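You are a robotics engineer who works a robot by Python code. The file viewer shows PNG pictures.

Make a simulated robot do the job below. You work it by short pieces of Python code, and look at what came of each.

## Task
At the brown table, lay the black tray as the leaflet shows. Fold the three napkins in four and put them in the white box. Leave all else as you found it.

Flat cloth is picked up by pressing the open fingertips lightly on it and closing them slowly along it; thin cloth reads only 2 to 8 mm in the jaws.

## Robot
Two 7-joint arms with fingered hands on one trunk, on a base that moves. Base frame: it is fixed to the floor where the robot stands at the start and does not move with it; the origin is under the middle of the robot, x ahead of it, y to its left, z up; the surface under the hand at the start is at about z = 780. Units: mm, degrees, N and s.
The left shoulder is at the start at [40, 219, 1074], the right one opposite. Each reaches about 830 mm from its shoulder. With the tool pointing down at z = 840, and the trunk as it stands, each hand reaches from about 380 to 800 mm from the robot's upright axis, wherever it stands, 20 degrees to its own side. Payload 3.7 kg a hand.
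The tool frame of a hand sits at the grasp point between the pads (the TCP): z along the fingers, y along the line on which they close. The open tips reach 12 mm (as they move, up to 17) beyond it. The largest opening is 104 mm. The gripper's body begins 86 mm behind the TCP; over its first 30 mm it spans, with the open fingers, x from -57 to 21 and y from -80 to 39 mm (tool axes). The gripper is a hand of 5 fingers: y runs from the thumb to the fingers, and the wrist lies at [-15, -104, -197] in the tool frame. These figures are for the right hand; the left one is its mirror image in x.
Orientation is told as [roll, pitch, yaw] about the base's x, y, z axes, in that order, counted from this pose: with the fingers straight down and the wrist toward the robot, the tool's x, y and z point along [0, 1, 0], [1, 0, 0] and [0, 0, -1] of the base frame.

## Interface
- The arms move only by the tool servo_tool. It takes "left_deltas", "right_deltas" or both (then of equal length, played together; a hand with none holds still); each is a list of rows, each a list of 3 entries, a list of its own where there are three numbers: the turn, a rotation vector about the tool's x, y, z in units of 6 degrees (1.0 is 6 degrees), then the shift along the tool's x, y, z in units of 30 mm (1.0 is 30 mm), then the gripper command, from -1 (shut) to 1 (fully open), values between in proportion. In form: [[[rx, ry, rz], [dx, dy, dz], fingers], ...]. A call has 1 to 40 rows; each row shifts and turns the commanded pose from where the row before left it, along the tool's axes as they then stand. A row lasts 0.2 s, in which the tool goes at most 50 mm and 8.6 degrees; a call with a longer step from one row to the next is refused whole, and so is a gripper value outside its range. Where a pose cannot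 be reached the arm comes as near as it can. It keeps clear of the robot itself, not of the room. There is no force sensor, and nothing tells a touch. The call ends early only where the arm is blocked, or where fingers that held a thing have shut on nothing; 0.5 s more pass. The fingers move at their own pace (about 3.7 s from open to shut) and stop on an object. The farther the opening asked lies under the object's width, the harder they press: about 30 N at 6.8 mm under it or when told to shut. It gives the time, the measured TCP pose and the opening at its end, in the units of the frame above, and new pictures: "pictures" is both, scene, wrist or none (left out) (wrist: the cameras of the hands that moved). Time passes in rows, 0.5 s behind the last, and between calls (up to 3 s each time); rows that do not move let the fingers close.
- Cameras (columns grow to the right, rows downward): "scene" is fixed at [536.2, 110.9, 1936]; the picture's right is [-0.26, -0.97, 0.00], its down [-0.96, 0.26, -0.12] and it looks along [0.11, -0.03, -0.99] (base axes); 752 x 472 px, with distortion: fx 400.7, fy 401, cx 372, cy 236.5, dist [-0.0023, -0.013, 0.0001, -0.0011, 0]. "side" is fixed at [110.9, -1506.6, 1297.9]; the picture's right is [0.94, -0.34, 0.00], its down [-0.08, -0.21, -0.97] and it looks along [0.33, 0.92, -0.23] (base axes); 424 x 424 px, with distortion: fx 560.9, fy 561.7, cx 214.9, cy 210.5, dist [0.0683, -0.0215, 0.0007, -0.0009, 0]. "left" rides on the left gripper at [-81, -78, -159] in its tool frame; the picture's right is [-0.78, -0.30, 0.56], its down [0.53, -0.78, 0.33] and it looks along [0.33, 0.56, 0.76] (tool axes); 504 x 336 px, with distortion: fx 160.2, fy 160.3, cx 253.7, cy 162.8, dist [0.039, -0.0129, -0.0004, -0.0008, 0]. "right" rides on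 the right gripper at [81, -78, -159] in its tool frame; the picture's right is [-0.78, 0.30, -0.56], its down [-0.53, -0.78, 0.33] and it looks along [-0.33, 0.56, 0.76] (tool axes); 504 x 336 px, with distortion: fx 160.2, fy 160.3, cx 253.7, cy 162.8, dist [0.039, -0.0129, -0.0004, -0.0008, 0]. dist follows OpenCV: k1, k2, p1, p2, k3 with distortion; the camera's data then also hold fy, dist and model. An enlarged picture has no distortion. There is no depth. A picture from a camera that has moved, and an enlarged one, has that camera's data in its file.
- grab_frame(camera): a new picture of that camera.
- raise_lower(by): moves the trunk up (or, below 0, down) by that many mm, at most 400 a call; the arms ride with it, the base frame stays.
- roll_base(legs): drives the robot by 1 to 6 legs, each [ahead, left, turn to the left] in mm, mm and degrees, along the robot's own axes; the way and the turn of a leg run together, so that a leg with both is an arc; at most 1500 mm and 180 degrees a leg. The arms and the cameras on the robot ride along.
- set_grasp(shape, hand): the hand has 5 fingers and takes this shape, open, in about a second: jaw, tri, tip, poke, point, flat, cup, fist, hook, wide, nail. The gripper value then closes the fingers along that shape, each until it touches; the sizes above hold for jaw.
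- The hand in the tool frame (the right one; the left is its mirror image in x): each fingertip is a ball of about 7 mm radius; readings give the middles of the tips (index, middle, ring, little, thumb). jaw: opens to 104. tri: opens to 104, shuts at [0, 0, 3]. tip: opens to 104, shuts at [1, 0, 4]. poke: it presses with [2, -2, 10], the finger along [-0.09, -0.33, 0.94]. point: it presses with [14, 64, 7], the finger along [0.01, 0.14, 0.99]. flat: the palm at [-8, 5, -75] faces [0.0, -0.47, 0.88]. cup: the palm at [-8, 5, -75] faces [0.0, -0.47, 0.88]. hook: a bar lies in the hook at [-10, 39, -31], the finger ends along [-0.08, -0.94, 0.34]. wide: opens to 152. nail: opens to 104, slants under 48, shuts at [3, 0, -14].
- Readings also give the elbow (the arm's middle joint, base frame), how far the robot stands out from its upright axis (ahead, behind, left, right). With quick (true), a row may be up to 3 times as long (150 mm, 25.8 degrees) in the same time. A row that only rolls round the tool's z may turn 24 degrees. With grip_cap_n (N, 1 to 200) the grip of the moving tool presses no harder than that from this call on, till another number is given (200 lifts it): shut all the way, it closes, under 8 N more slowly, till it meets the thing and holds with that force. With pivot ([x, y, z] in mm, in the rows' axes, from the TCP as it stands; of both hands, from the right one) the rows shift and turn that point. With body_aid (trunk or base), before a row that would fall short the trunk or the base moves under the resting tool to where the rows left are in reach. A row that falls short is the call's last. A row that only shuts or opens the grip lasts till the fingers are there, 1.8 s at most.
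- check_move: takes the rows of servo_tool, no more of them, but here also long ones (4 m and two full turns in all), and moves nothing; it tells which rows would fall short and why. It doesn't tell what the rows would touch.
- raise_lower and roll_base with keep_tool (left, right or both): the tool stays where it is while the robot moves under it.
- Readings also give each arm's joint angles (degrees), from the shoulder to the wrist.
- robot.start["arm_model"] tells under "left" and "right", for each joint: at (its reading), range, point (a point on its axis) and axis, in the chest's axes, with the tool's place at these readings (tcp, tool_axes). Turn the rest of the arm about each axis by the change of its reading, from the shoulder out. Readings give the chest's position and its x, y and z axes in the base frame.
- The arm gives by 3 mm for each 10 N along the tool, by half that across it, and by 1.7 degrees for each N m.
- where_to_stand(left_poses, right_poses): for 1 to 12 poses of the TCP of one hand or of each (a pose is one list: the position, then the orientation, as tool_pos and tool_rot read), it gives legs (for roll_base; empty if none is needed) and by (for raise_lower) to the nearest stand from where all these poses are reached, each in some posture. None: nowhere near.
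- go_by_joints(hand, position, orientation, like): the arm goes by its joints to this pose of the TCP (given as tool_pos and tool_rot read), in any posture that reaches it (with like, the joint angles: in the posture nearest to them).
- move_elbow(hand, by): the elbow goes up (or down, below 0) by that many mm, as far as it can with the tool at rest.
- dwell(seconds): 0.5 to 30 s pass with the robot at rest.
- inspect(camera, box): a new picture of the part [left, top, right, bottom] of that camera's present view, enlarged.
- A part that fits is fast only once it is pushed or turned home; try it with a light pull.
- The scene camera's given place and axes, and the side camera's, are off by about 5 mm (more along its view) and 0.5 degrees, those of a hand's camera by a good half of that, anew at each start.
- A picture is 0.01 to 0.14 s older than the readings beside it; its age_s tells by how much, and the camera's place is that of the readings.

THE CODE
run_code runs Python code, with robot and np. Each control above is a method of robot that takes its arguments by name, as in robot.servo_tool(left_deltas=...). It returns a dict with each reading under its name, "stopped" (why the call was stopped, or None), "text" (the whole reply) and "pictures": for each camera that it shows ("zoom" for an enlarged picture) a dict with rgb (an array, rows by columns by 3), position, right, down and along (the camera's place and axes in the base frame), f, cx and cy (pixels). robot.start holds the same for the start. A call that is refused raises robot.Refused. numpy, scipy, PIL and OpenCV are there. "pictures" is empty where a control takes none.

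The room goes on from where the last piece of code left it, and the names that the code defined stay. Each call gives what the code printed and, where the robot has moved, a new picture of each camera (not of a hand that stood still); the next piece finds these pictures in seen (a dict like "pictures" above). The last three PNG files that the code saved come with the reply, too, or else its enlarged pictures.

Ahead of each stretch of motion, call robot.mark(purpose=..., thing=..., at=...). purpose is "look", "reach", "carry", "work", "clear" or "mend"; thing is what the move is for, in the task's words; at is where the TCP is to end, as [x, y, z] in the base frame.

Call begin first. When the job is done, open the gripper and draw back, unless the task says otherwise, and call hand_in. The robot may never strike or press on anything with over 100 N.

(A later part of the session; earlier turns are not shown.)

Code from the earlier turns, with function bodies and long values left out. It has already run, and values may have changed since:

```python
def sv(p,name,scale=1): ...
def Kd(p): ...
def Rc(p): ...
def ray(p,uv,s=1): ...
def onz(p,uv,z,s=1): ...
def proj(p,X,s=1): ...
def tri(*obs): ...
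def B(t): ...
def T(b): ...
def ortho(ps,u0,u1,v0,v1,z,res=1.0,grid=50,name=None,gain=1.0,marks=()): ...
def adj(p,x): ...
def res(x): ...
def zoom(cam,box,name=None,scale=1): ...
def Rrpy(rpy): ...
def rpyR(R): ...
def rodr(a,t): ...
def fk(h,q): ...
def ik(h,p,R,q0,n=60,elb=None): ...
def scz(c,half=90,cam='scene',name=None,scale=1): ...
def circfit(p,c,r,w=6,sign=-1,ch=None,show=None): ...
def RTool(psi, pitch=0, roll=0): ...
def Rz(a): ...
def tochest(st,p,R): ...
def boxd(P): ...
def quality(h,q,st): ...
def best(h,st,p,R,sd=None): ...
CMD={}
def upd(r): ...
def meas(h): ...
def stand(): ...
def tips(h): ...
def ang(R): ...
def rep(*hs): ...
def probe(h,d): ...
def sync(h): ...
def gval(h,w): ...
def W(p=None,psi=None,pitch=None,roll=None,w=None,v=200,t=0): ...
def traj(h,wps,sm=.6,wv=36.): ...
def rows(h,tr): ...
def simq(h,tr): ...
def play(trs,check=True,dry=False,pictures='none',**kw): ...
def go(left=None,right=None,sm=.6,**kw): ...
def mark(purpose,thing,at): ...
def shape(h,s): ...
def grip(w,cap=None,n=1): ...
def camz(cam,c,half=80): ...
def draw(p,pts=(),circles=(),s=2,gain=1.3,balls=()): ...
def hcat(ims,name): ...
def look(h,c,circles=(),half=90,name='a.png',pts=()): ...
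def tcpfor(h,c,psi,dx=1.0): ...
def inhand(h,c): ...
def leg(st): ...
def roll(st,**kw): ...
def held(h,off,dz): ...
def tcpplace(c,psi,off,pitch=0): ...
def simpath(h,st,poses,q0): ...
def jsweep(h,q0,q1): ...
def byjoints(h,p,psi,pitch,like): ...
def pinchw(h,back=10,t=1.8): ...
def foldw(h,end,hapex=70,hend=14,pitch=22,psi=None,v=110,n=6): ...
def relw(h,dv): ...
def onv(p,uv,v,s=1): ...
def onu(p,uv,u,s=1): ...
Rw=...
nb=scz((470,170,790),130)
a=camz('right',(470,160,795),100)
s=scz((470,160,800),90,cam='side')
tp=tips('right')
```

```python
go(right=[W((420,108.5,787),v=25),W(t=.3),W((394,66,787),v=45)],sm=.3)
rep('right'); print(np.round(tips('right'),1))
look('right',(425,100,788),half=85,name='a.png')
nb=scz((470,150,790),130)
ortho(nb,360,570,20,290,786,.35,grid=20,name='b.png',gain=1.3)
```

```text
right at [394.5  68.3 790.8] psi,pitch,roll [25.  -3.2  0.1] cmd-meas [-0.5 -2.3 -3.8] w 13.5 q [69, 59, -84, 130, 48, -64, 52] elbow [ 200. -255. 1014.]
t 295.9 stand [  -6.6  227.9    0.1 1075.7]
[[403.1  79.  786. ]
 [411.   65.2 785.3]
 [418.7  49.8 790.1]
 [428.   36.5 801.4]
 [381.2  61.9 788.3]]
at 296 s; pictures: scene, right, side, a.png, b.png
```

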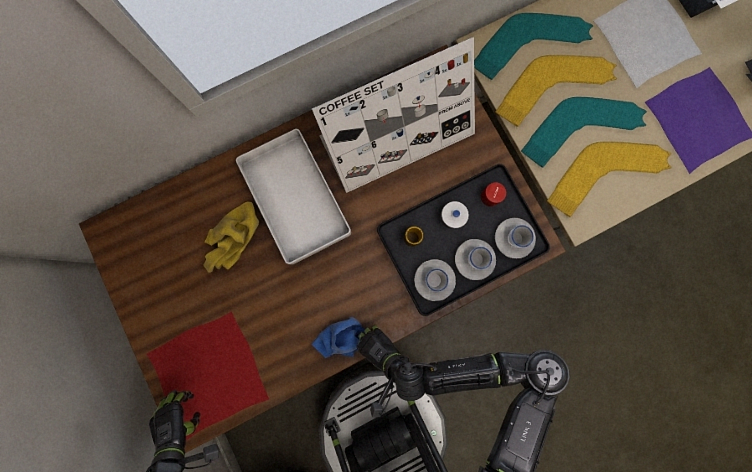

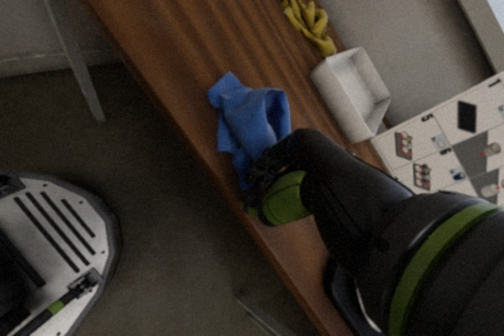

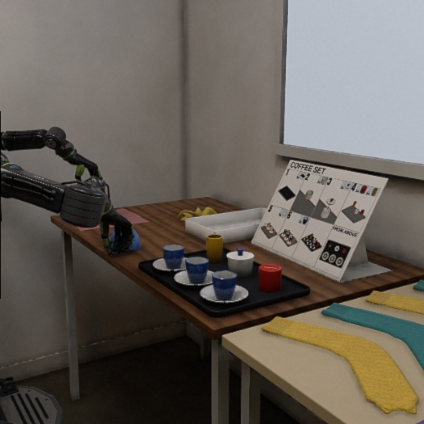

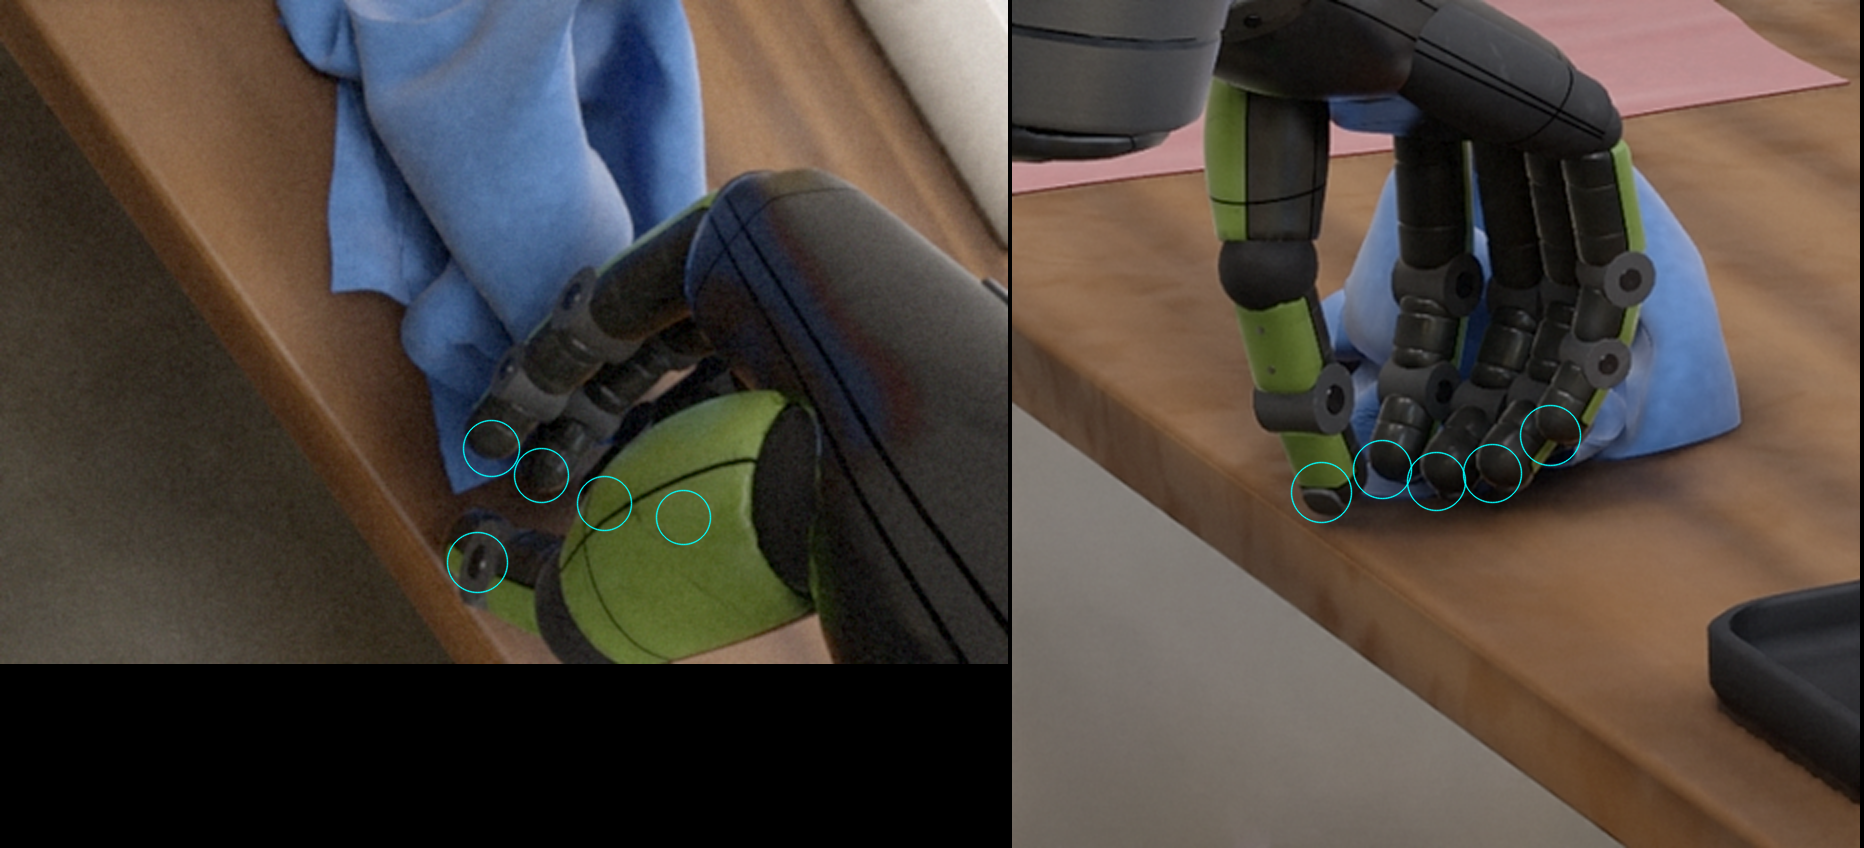

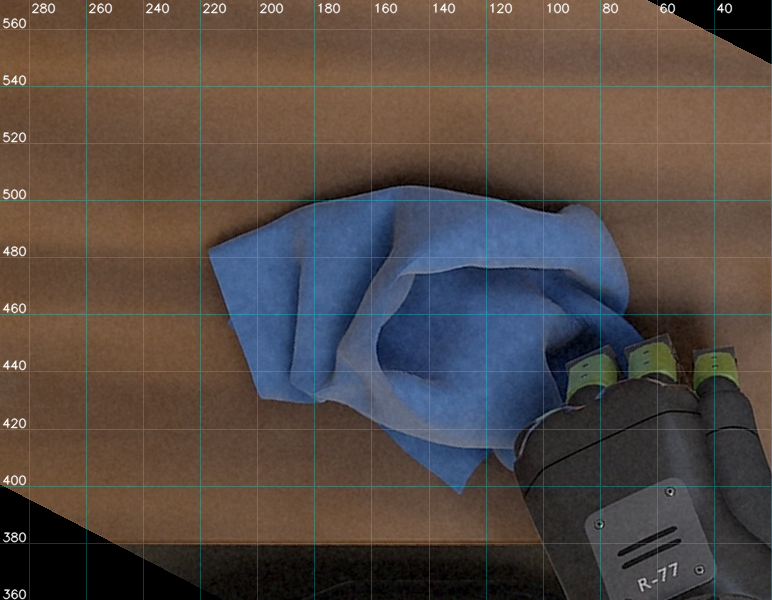

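```python
a=camz('right',(410,85,780),70)
ortho(a,370,470,30,170,777.5,.15,grid=10,name='a.png',gain=1.3)
```

```text
at 296 s; pictures: a.png
```

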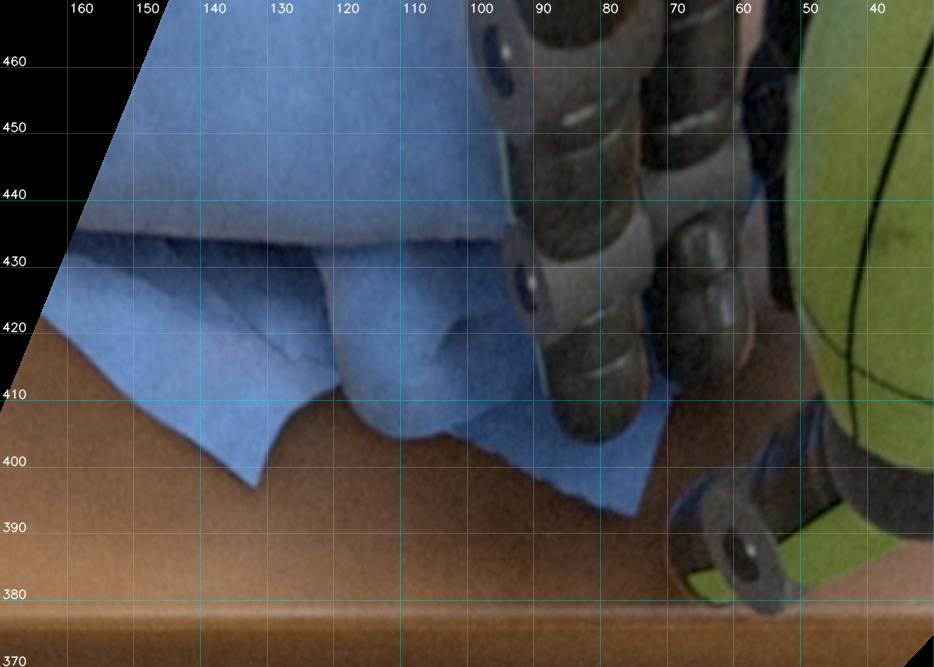

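```python
def thw(h,th,psi,pitch,w,**k):
    R=RTool(psi,pitch); return W(np.array(th,float)-R@[0,-(w/2+8),3],psi,pitch,0,w=w,**k)
th=np.array([400,78.5,783.])
go(right=[W((394,66,797),v=40),thw('right',th+[0,0,11],23,11,13,v=50),thw('right',th,23,11,13,v=25),W(t=.2),thw('right',th,23,7,62,t=2.0)],sm=.3)
rep('right'); print(np.round(tips('right'),1))
look('right',(430,100,788),half=85,name='a.png')
a=camz('right',(430,100,780),90)
ortho(a,370,500,30,190,777.5,.2,grid=10,name='b.png',gain=1.3)
```

```text
right at [432.9  93.8 793.2] psi,pitch,roll [23.3  7.  -0. ] cmd-meas [ 2.4 -0.4 -2.5] w 45.4 q [65, 55, -83, 128, 34, -61, 59] elbow [ 212. -242.  994.]
t 300.2 stand [  -6.6  227.8    0.1 1075.7]
[[455.4 109.2 793.4]
 [465.1  95.9 793.5]
 [471.8  81.  795.9]
 [478.4  68.4 809. ]
 [408.2  83.6 787.7]]
at 301 s; pictures: scene, right, side, a.png, b.png
```

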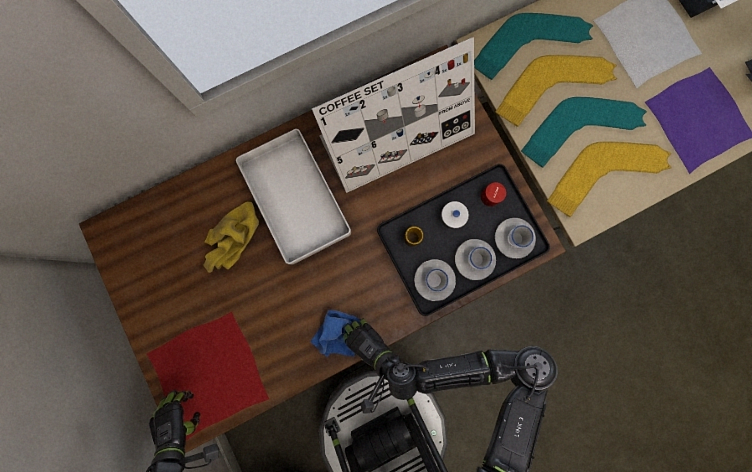

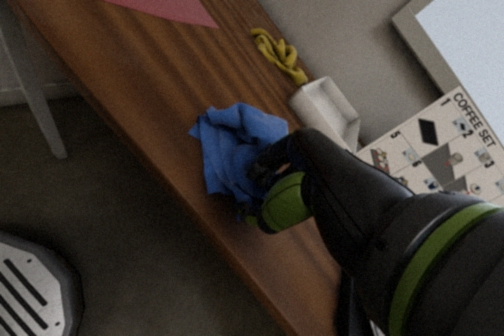

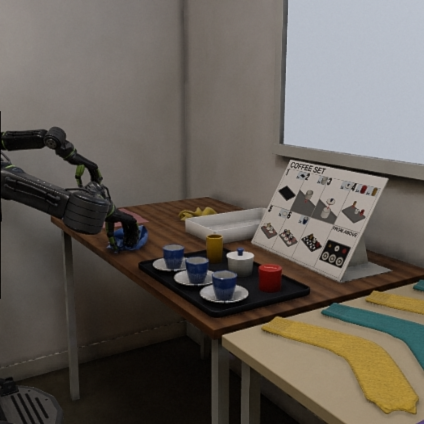

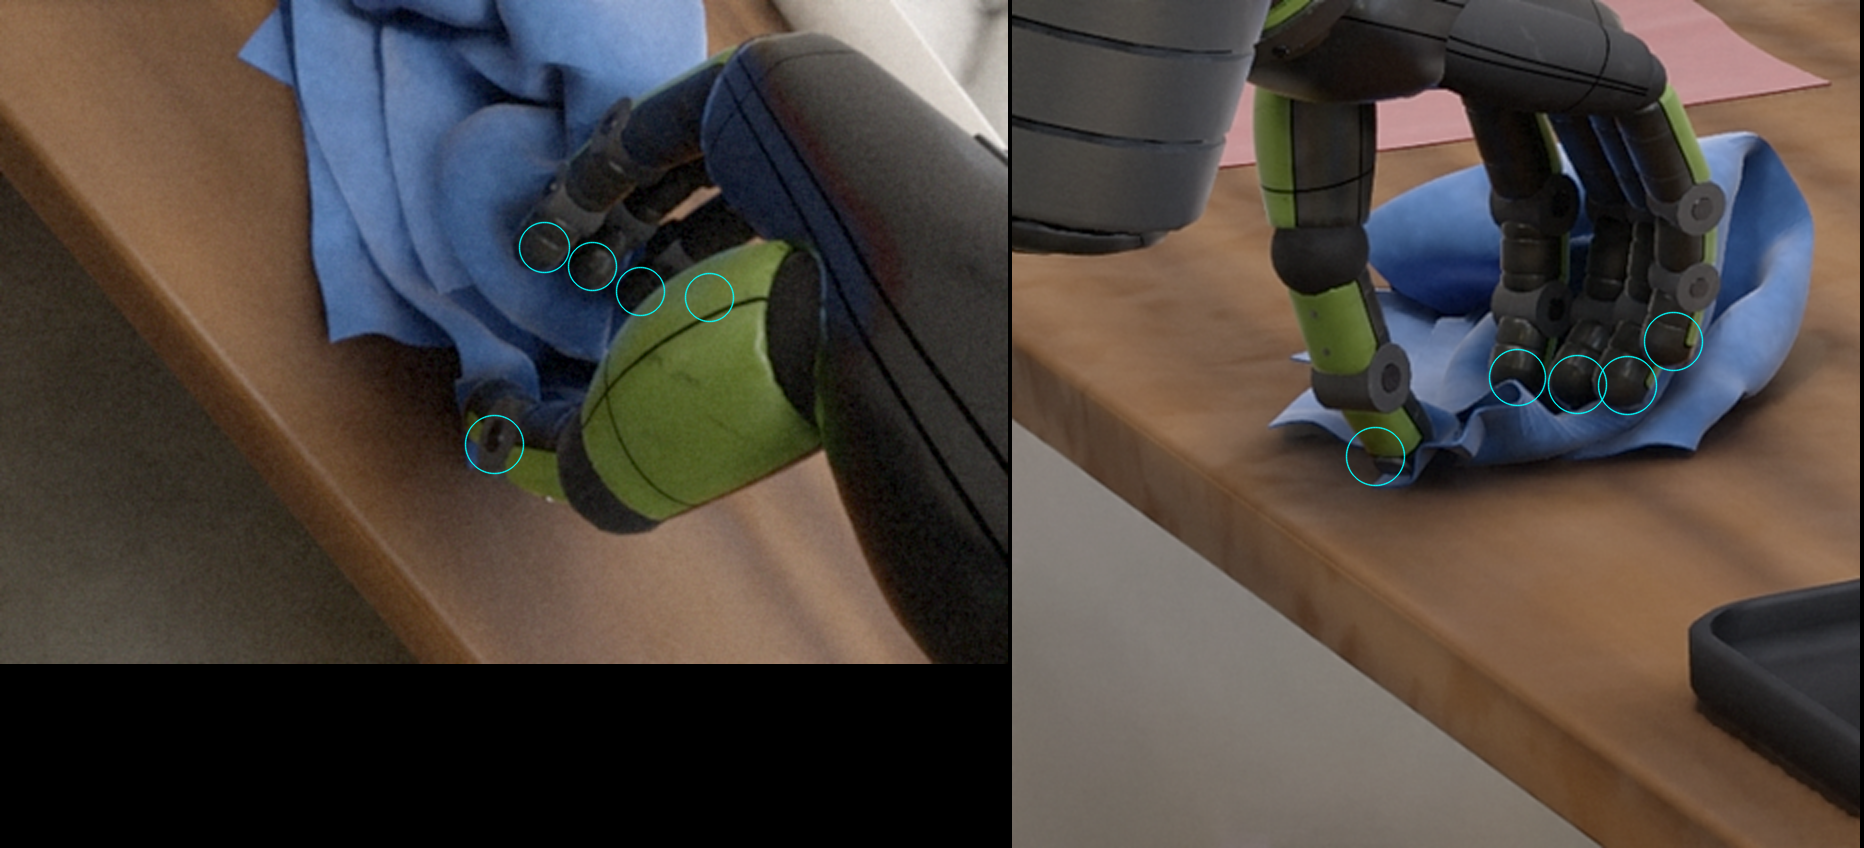

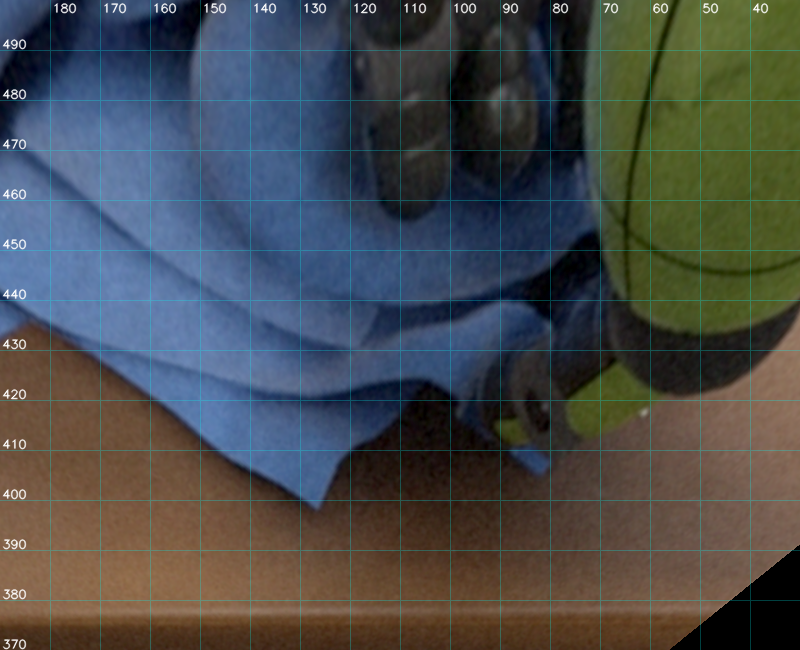

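```python
go(right=[W((431,93,806),w=44,t=.5),W((412,85,822),pitch=4,w=20,v=40)],sm=.3)
rep('right'); print(np.round(tips('right'),1))
a,b=look('right',(425,95,788),half=55,name='a.png')
a2=camz('right',(430,100,780),70)
ortho(a2,380,490,40,170,780,.16,grid=10,name='b.png',gain=1.3)
```

```text
right at [411.3  85.3 821. ] psi,pitch,roll [23.1  4.2  0. ] cmd-meas [ 0.7 -0.3  1. ] w 18.9 q [69, 58, -82, 133, 42, -66, 58] elbow [ 206. -252. 1014.]
t 303.4 stand [  -6.6  227.9    0.1 1076.5]
[[424.3  96.8 818.7]
 [431.3  82.2 818. ]
 [438.6  67.2 822.1]
 [446.2  53.2 834.8]
 [397.2  78.  816.4]]
at 303 s; pictures: scene, right, side, a.png, b.png
```

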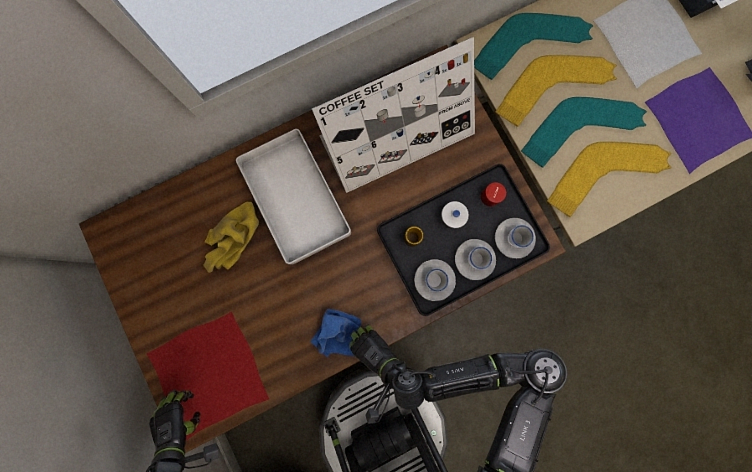

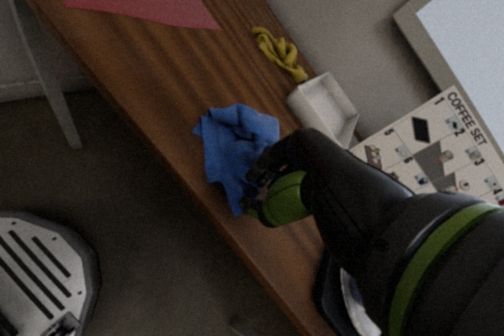

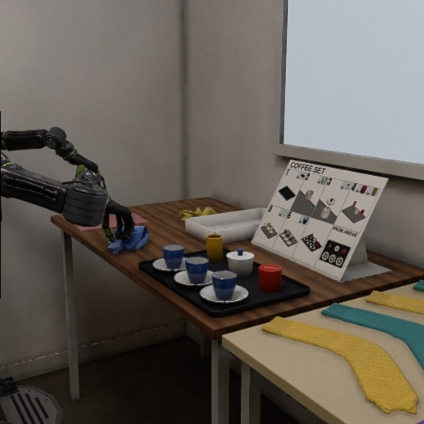

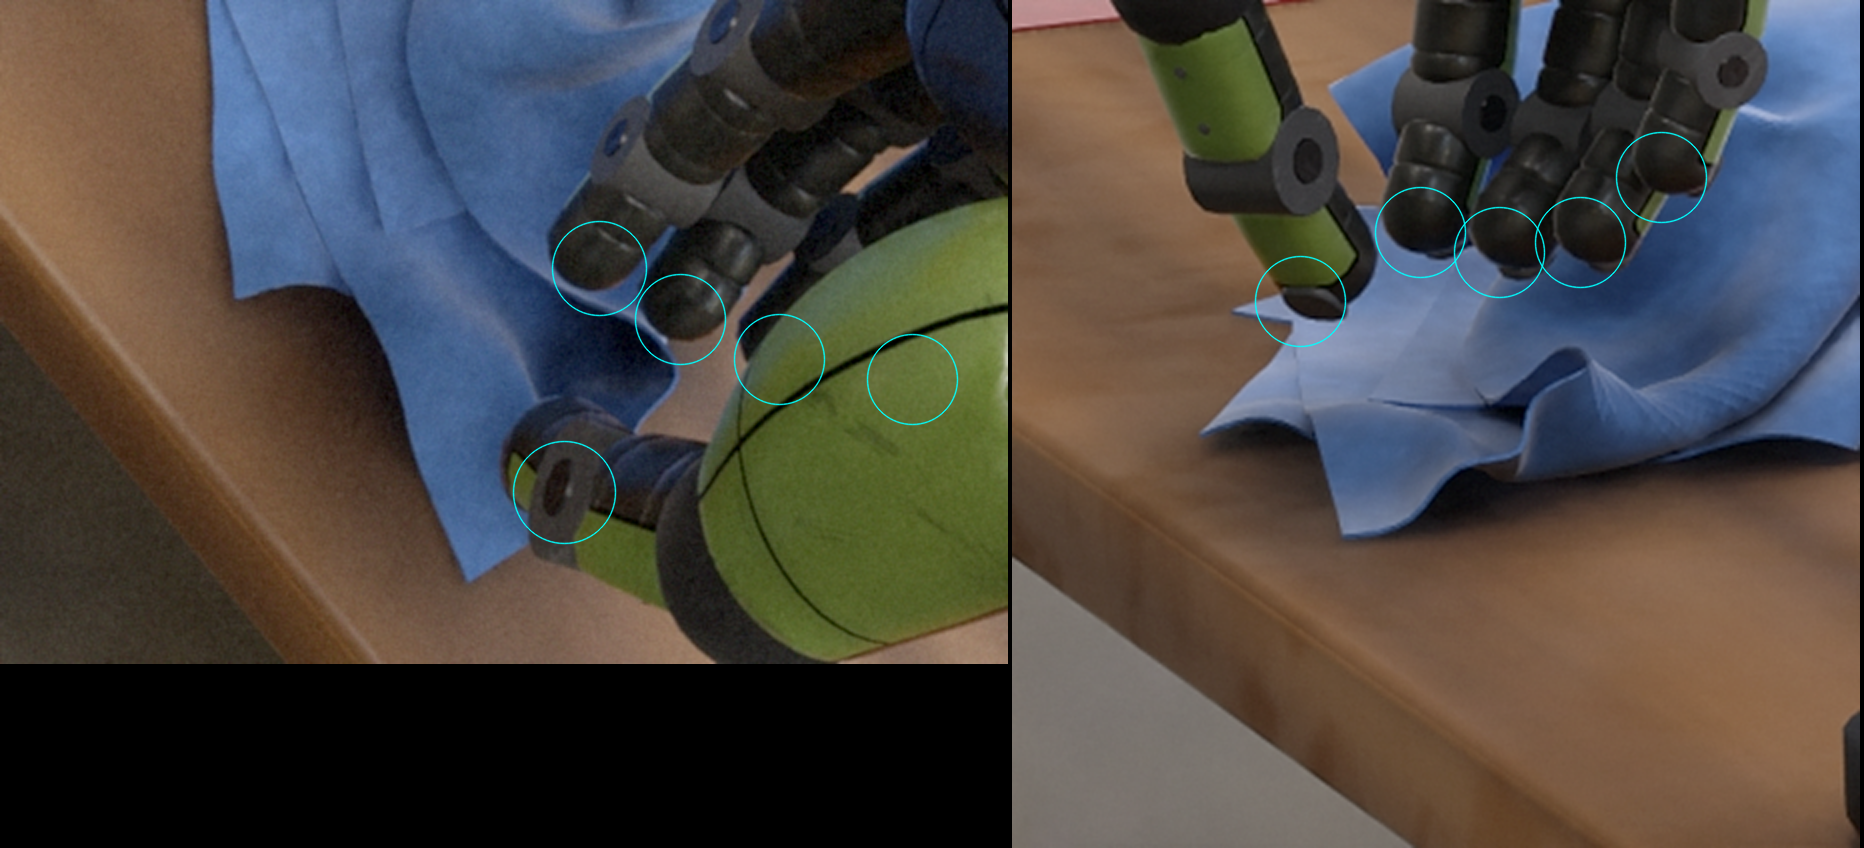

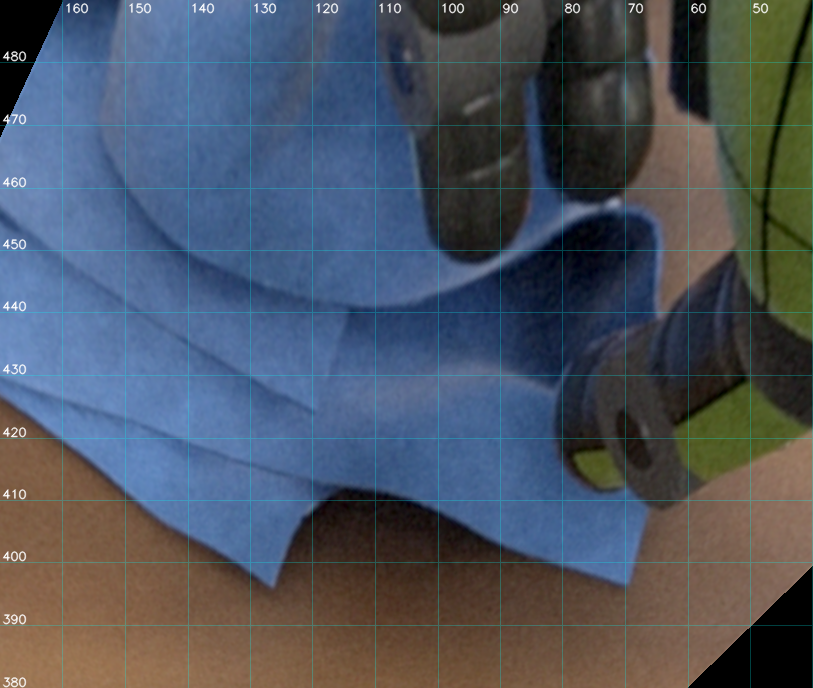

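```python
th=np.array([403.5,73.5,782.5])
go(right=[thw('right',th+[-7,-3,15],25,2,21,v=40),thw('right',th+[0,0,4],25,2,21,v=25),thw('right',th,25,2,21,v=20)],sm=.2)
rep('right'); print(np.round(tips('right'),1))
a,b=look('right',(425,90,788),half=55,name='a.png')
```

```text
right at [419.1  82.1 790.7] psi,pitch,roll [25.   2.3  0.1] cmd-meas [ 1.  -0.8 -4.6] w 19.7 q [66, 57, -84, 128, 41, -61, 54] elbow [ 206. -248. 1004.]
t 305.2 stand [  -6.6  227.8    0.1 1076.7]
[[433.2  95.3 787.1]
 [440.2  79.  788.1]
 [447.   64.9 791.2]
 [455.4  51.3 803.7]
 [402.   74.1 787.3]]
at 305 s; pictures: scene, right, side, a.png
```

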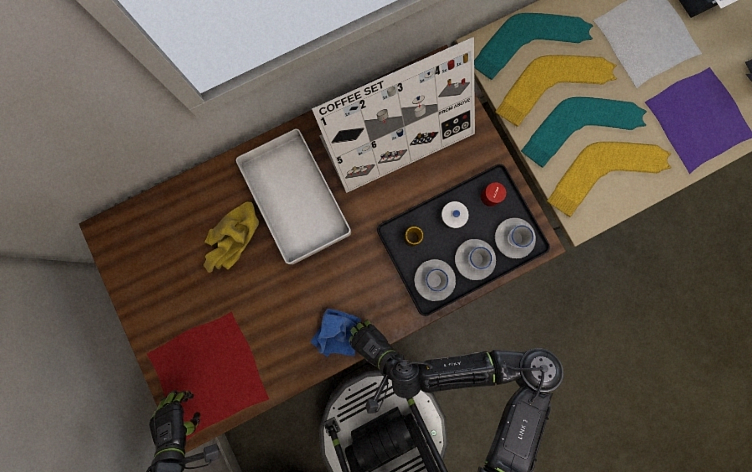

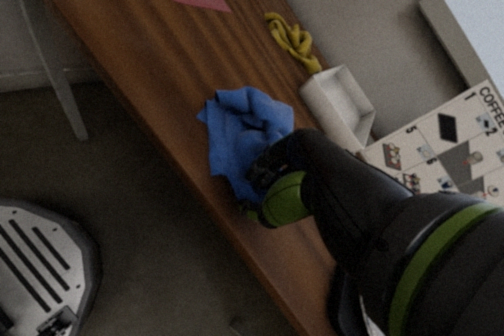

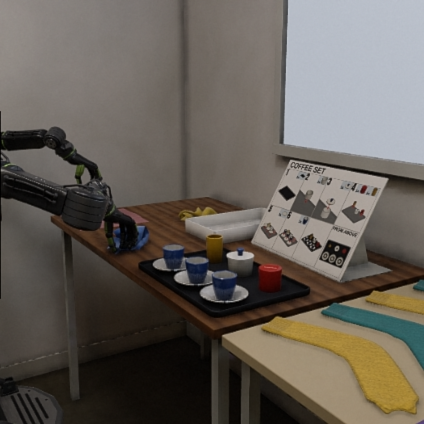

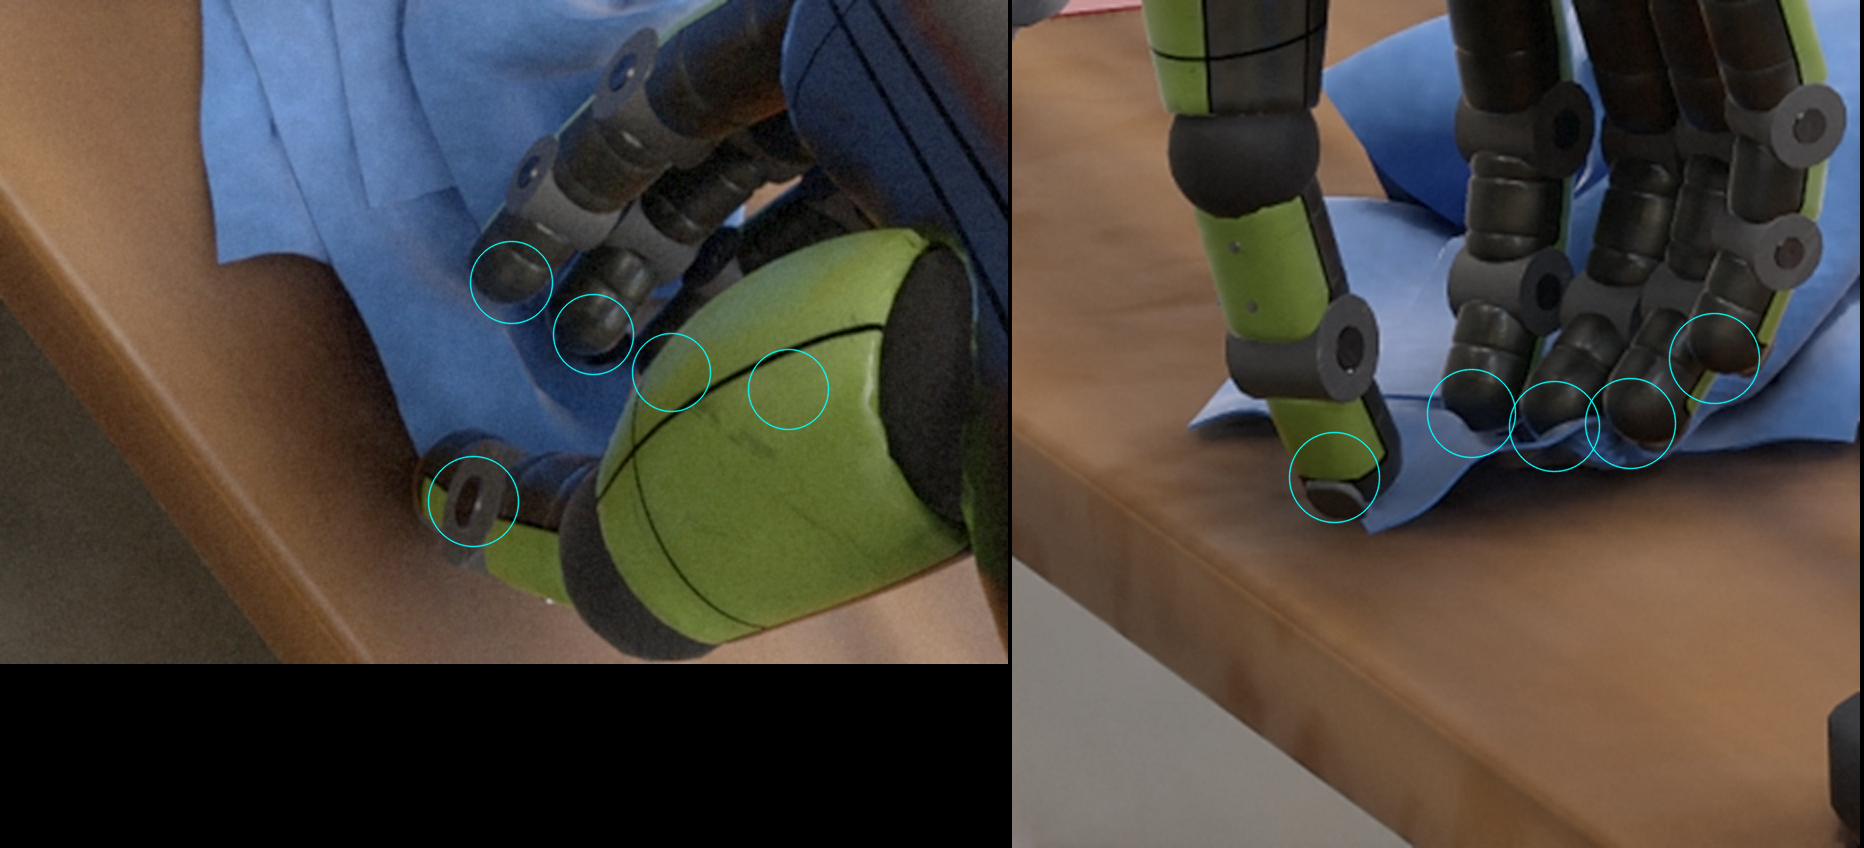

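```python
p=CMD['right'][0].copy()
go(right=[W(p+[0,0,1.5],t=.2),W(p+[-6,-3,1.0],w=0,t=1.5)],sm=.2,grip_cap_n=14)
rep('right')
go(right=[W(p+[-2,-10,40],v=50)],sm=.3)
rep('right'); print(np.round(tips('right'),1))
a,b=look('right',(430,95,800),half=75,name='a.png')
```

```text
right at [413.2  78.9 788.9] psi,pitch,roll [24.9  2.3  0.1] cmd-meas [ 1.  -0.6 -1.8] w 5.1 q [66, 58, -84, 129, 40, -61, 55] elbow [ 201. -251. 1004.]
t 308.4 stand [  -6.6  227.8    0.1 1076.6]
right at [417.   71.5 825.1] psi,pitch,roll [24.9  2.   0.1] cmd-meas [ 1.1 -0.2  1. ] w 1.1 q [72, 60, -82, 130, 48, -63, 52] elbow [ 201. -257. 1025.]
t 310.1 stand [  -6.6  227.9    0.1 1076.9]
[[421.8  80.1 821.8]
 [426.2  64.2 822. ]
 [429.1  47.8 825.2]
 [437.6  33.4 837.4]
 [412.6  70.6 824.1]]
at 310 s; pictures: scene, right, side, a.png
```

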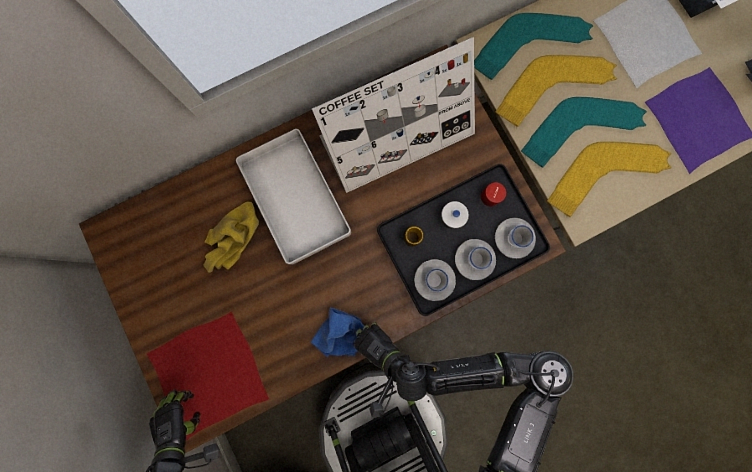

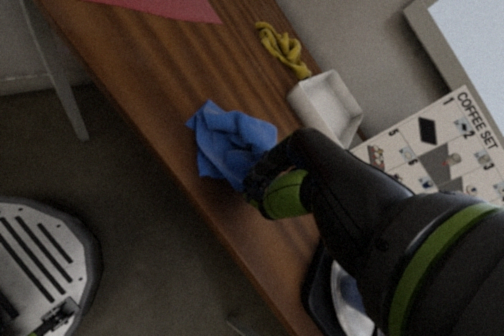

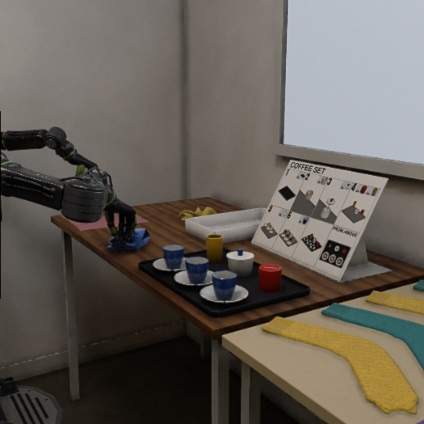

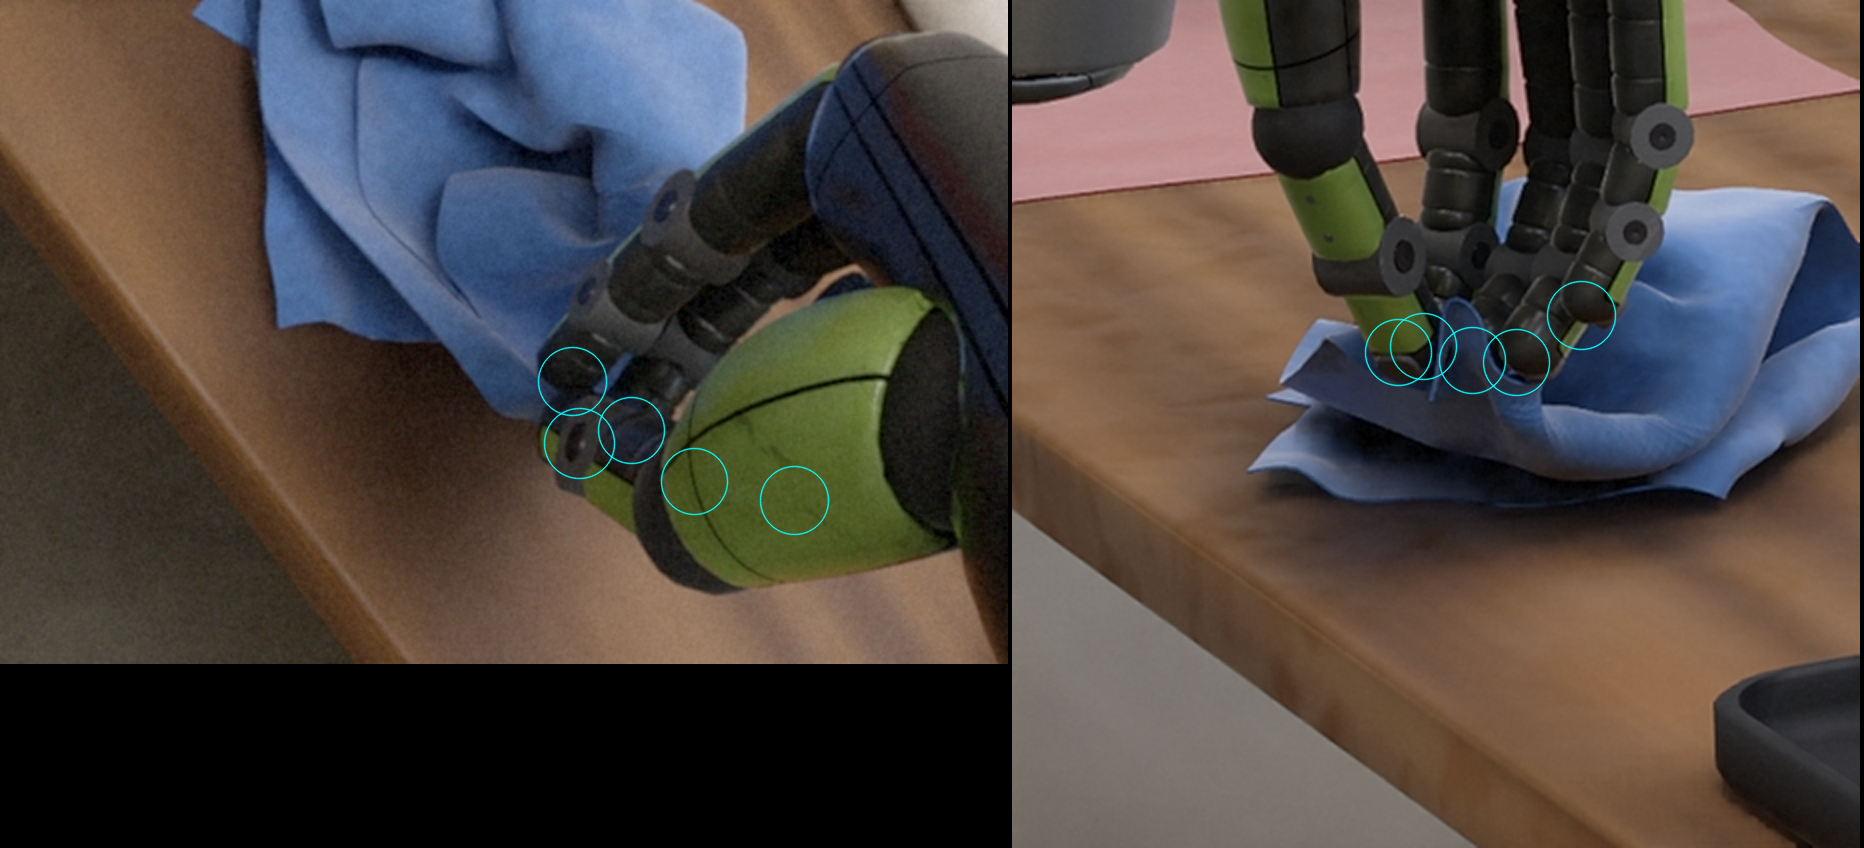

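```python
go(right=[W((440,50,865),v=80),W((470,20,905),psi=20,v=80)],left=[W((450,400,900),psi=-10,w=28,v=150)],sm=.5)
rep('right','left')
a,b=look('right',(450,100,830),half=120,name='a.png')
nb=scz((470,130,790),130)
ortho(nb,360,570,0,270,783,.35,grid=20,name='b.png',gain=1.3)
c=camz('left',(450,120,810),110); sv(draw(c),'c.png')
```

```text
right at [468.9  20.2 904.5] psi,pitch,roll [20.   2.   0.1] cmd-meas [ 1.1 -0.2  0.5] w 0.8 q [81, 63, -76, 121, 66, -67, 41] elbow [ 194. -265. 1059.]
left at [450.  399.4 900.1] psi,pitch,roll [-10.    1.9  -1.1] cmd-meas [ 0.   0.6 -0.1] w 30.0 q [86, 58, -82, 127, 57, -75, 63] elbow [ 221.  703. 1068.]
t 313.1 stand [  -6.6  227.9    0.1 1077.8]
at 313 s; pictures: scene, right, left, side, a.png, b.png, c.png
```

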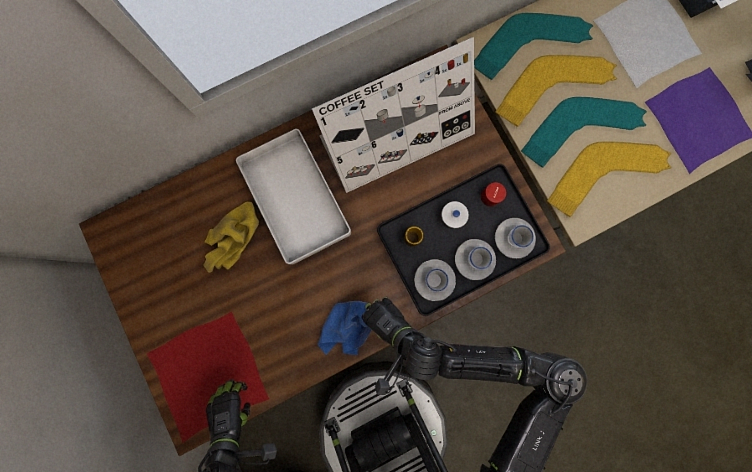

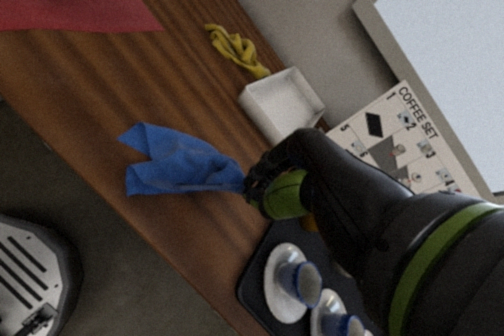

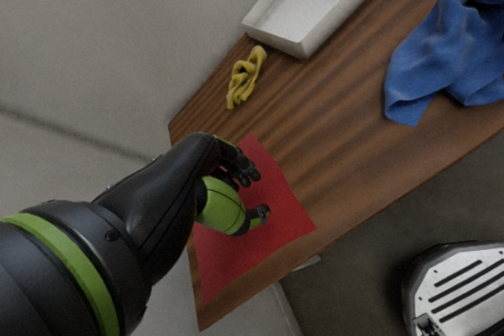

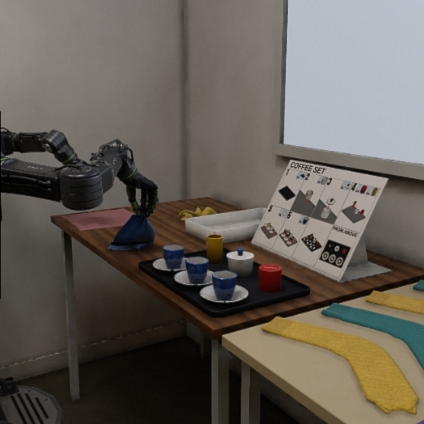

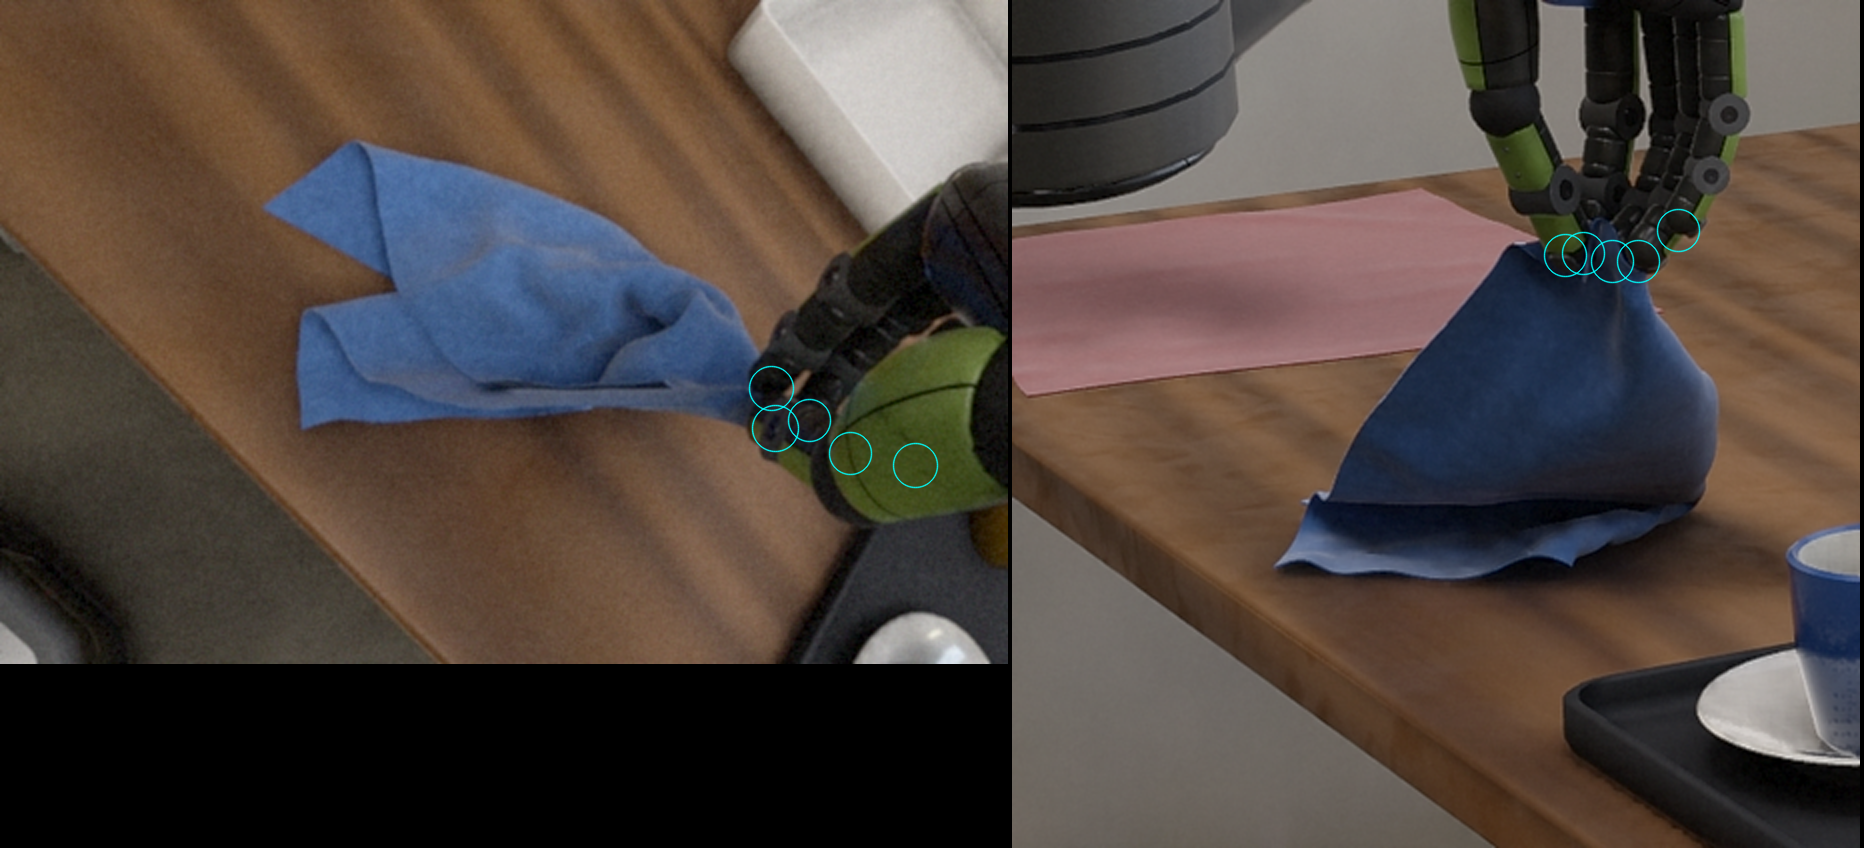

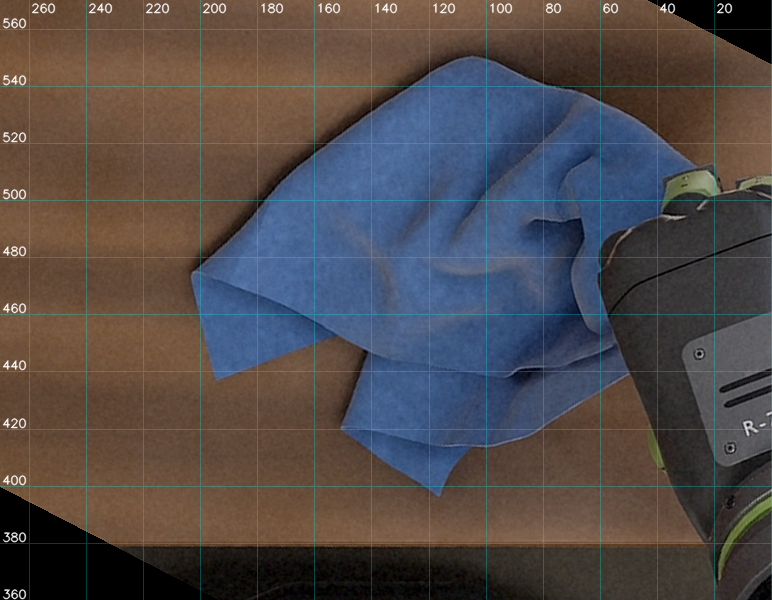

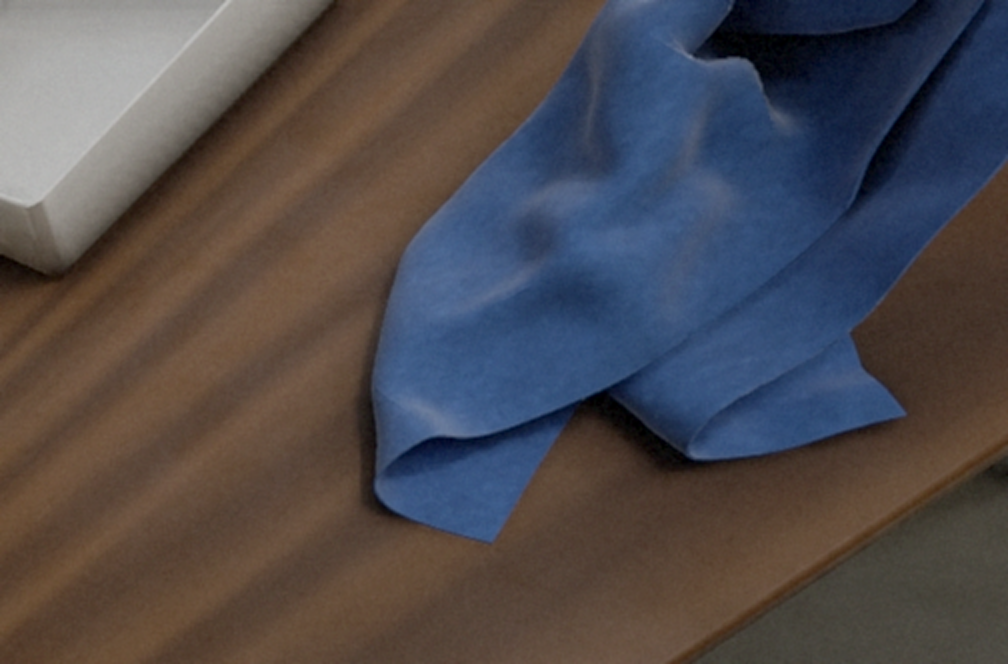

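```python
Rw=[W((485,60,1000),psi=15,pitch=8,v=130),W((500,110,1115),psi=10,pitch=18,v=130)]
go(right=Rw,dry=True)
go(right=Rw,sm=.6)
upd(robot.dwell(seconds=1.0))
rep('right','left')
s=scz((490,130,940),200,cam='side'); c=camz('left',(490,130,880),150); nb=scz((490,130,900),130)
hcat([draw(s),draw(c)],'a.png'); sv(draw(nb,s=1.5),'b.png')
```

```text
right 12 rows; sim (array([104.,  41., -68., 113.,  64., -88.,  58.]), array([  23.8,  168. , 1059.1]), np.float64(0.2))
every row is in reach
right 
right at [ 498.4  110.5 1114.5] psi,pitch,roll [ 9.9 18.1  0.1] cmd-meas [ 1.6 -0.5  0.5] w 0.8 q [105, 42, -68, 113, 64, -87, 59] elbow [ 272. -190. 1147.]
left at [450.3 400.4 899.8] psi,pitch,roll [-10.    1.9  -1.1] cmd-meas [-0.3 -0.4  0.2] w 30.0 q [86, 58, -82, 127, 58, -75, 63] elbow [ 221.  703. 1066.]
t 316.9 stand [  -6.6  227.9    0.1 1075.1]
at 318 s; pictures: scene, right, side, a.png, b.png
```

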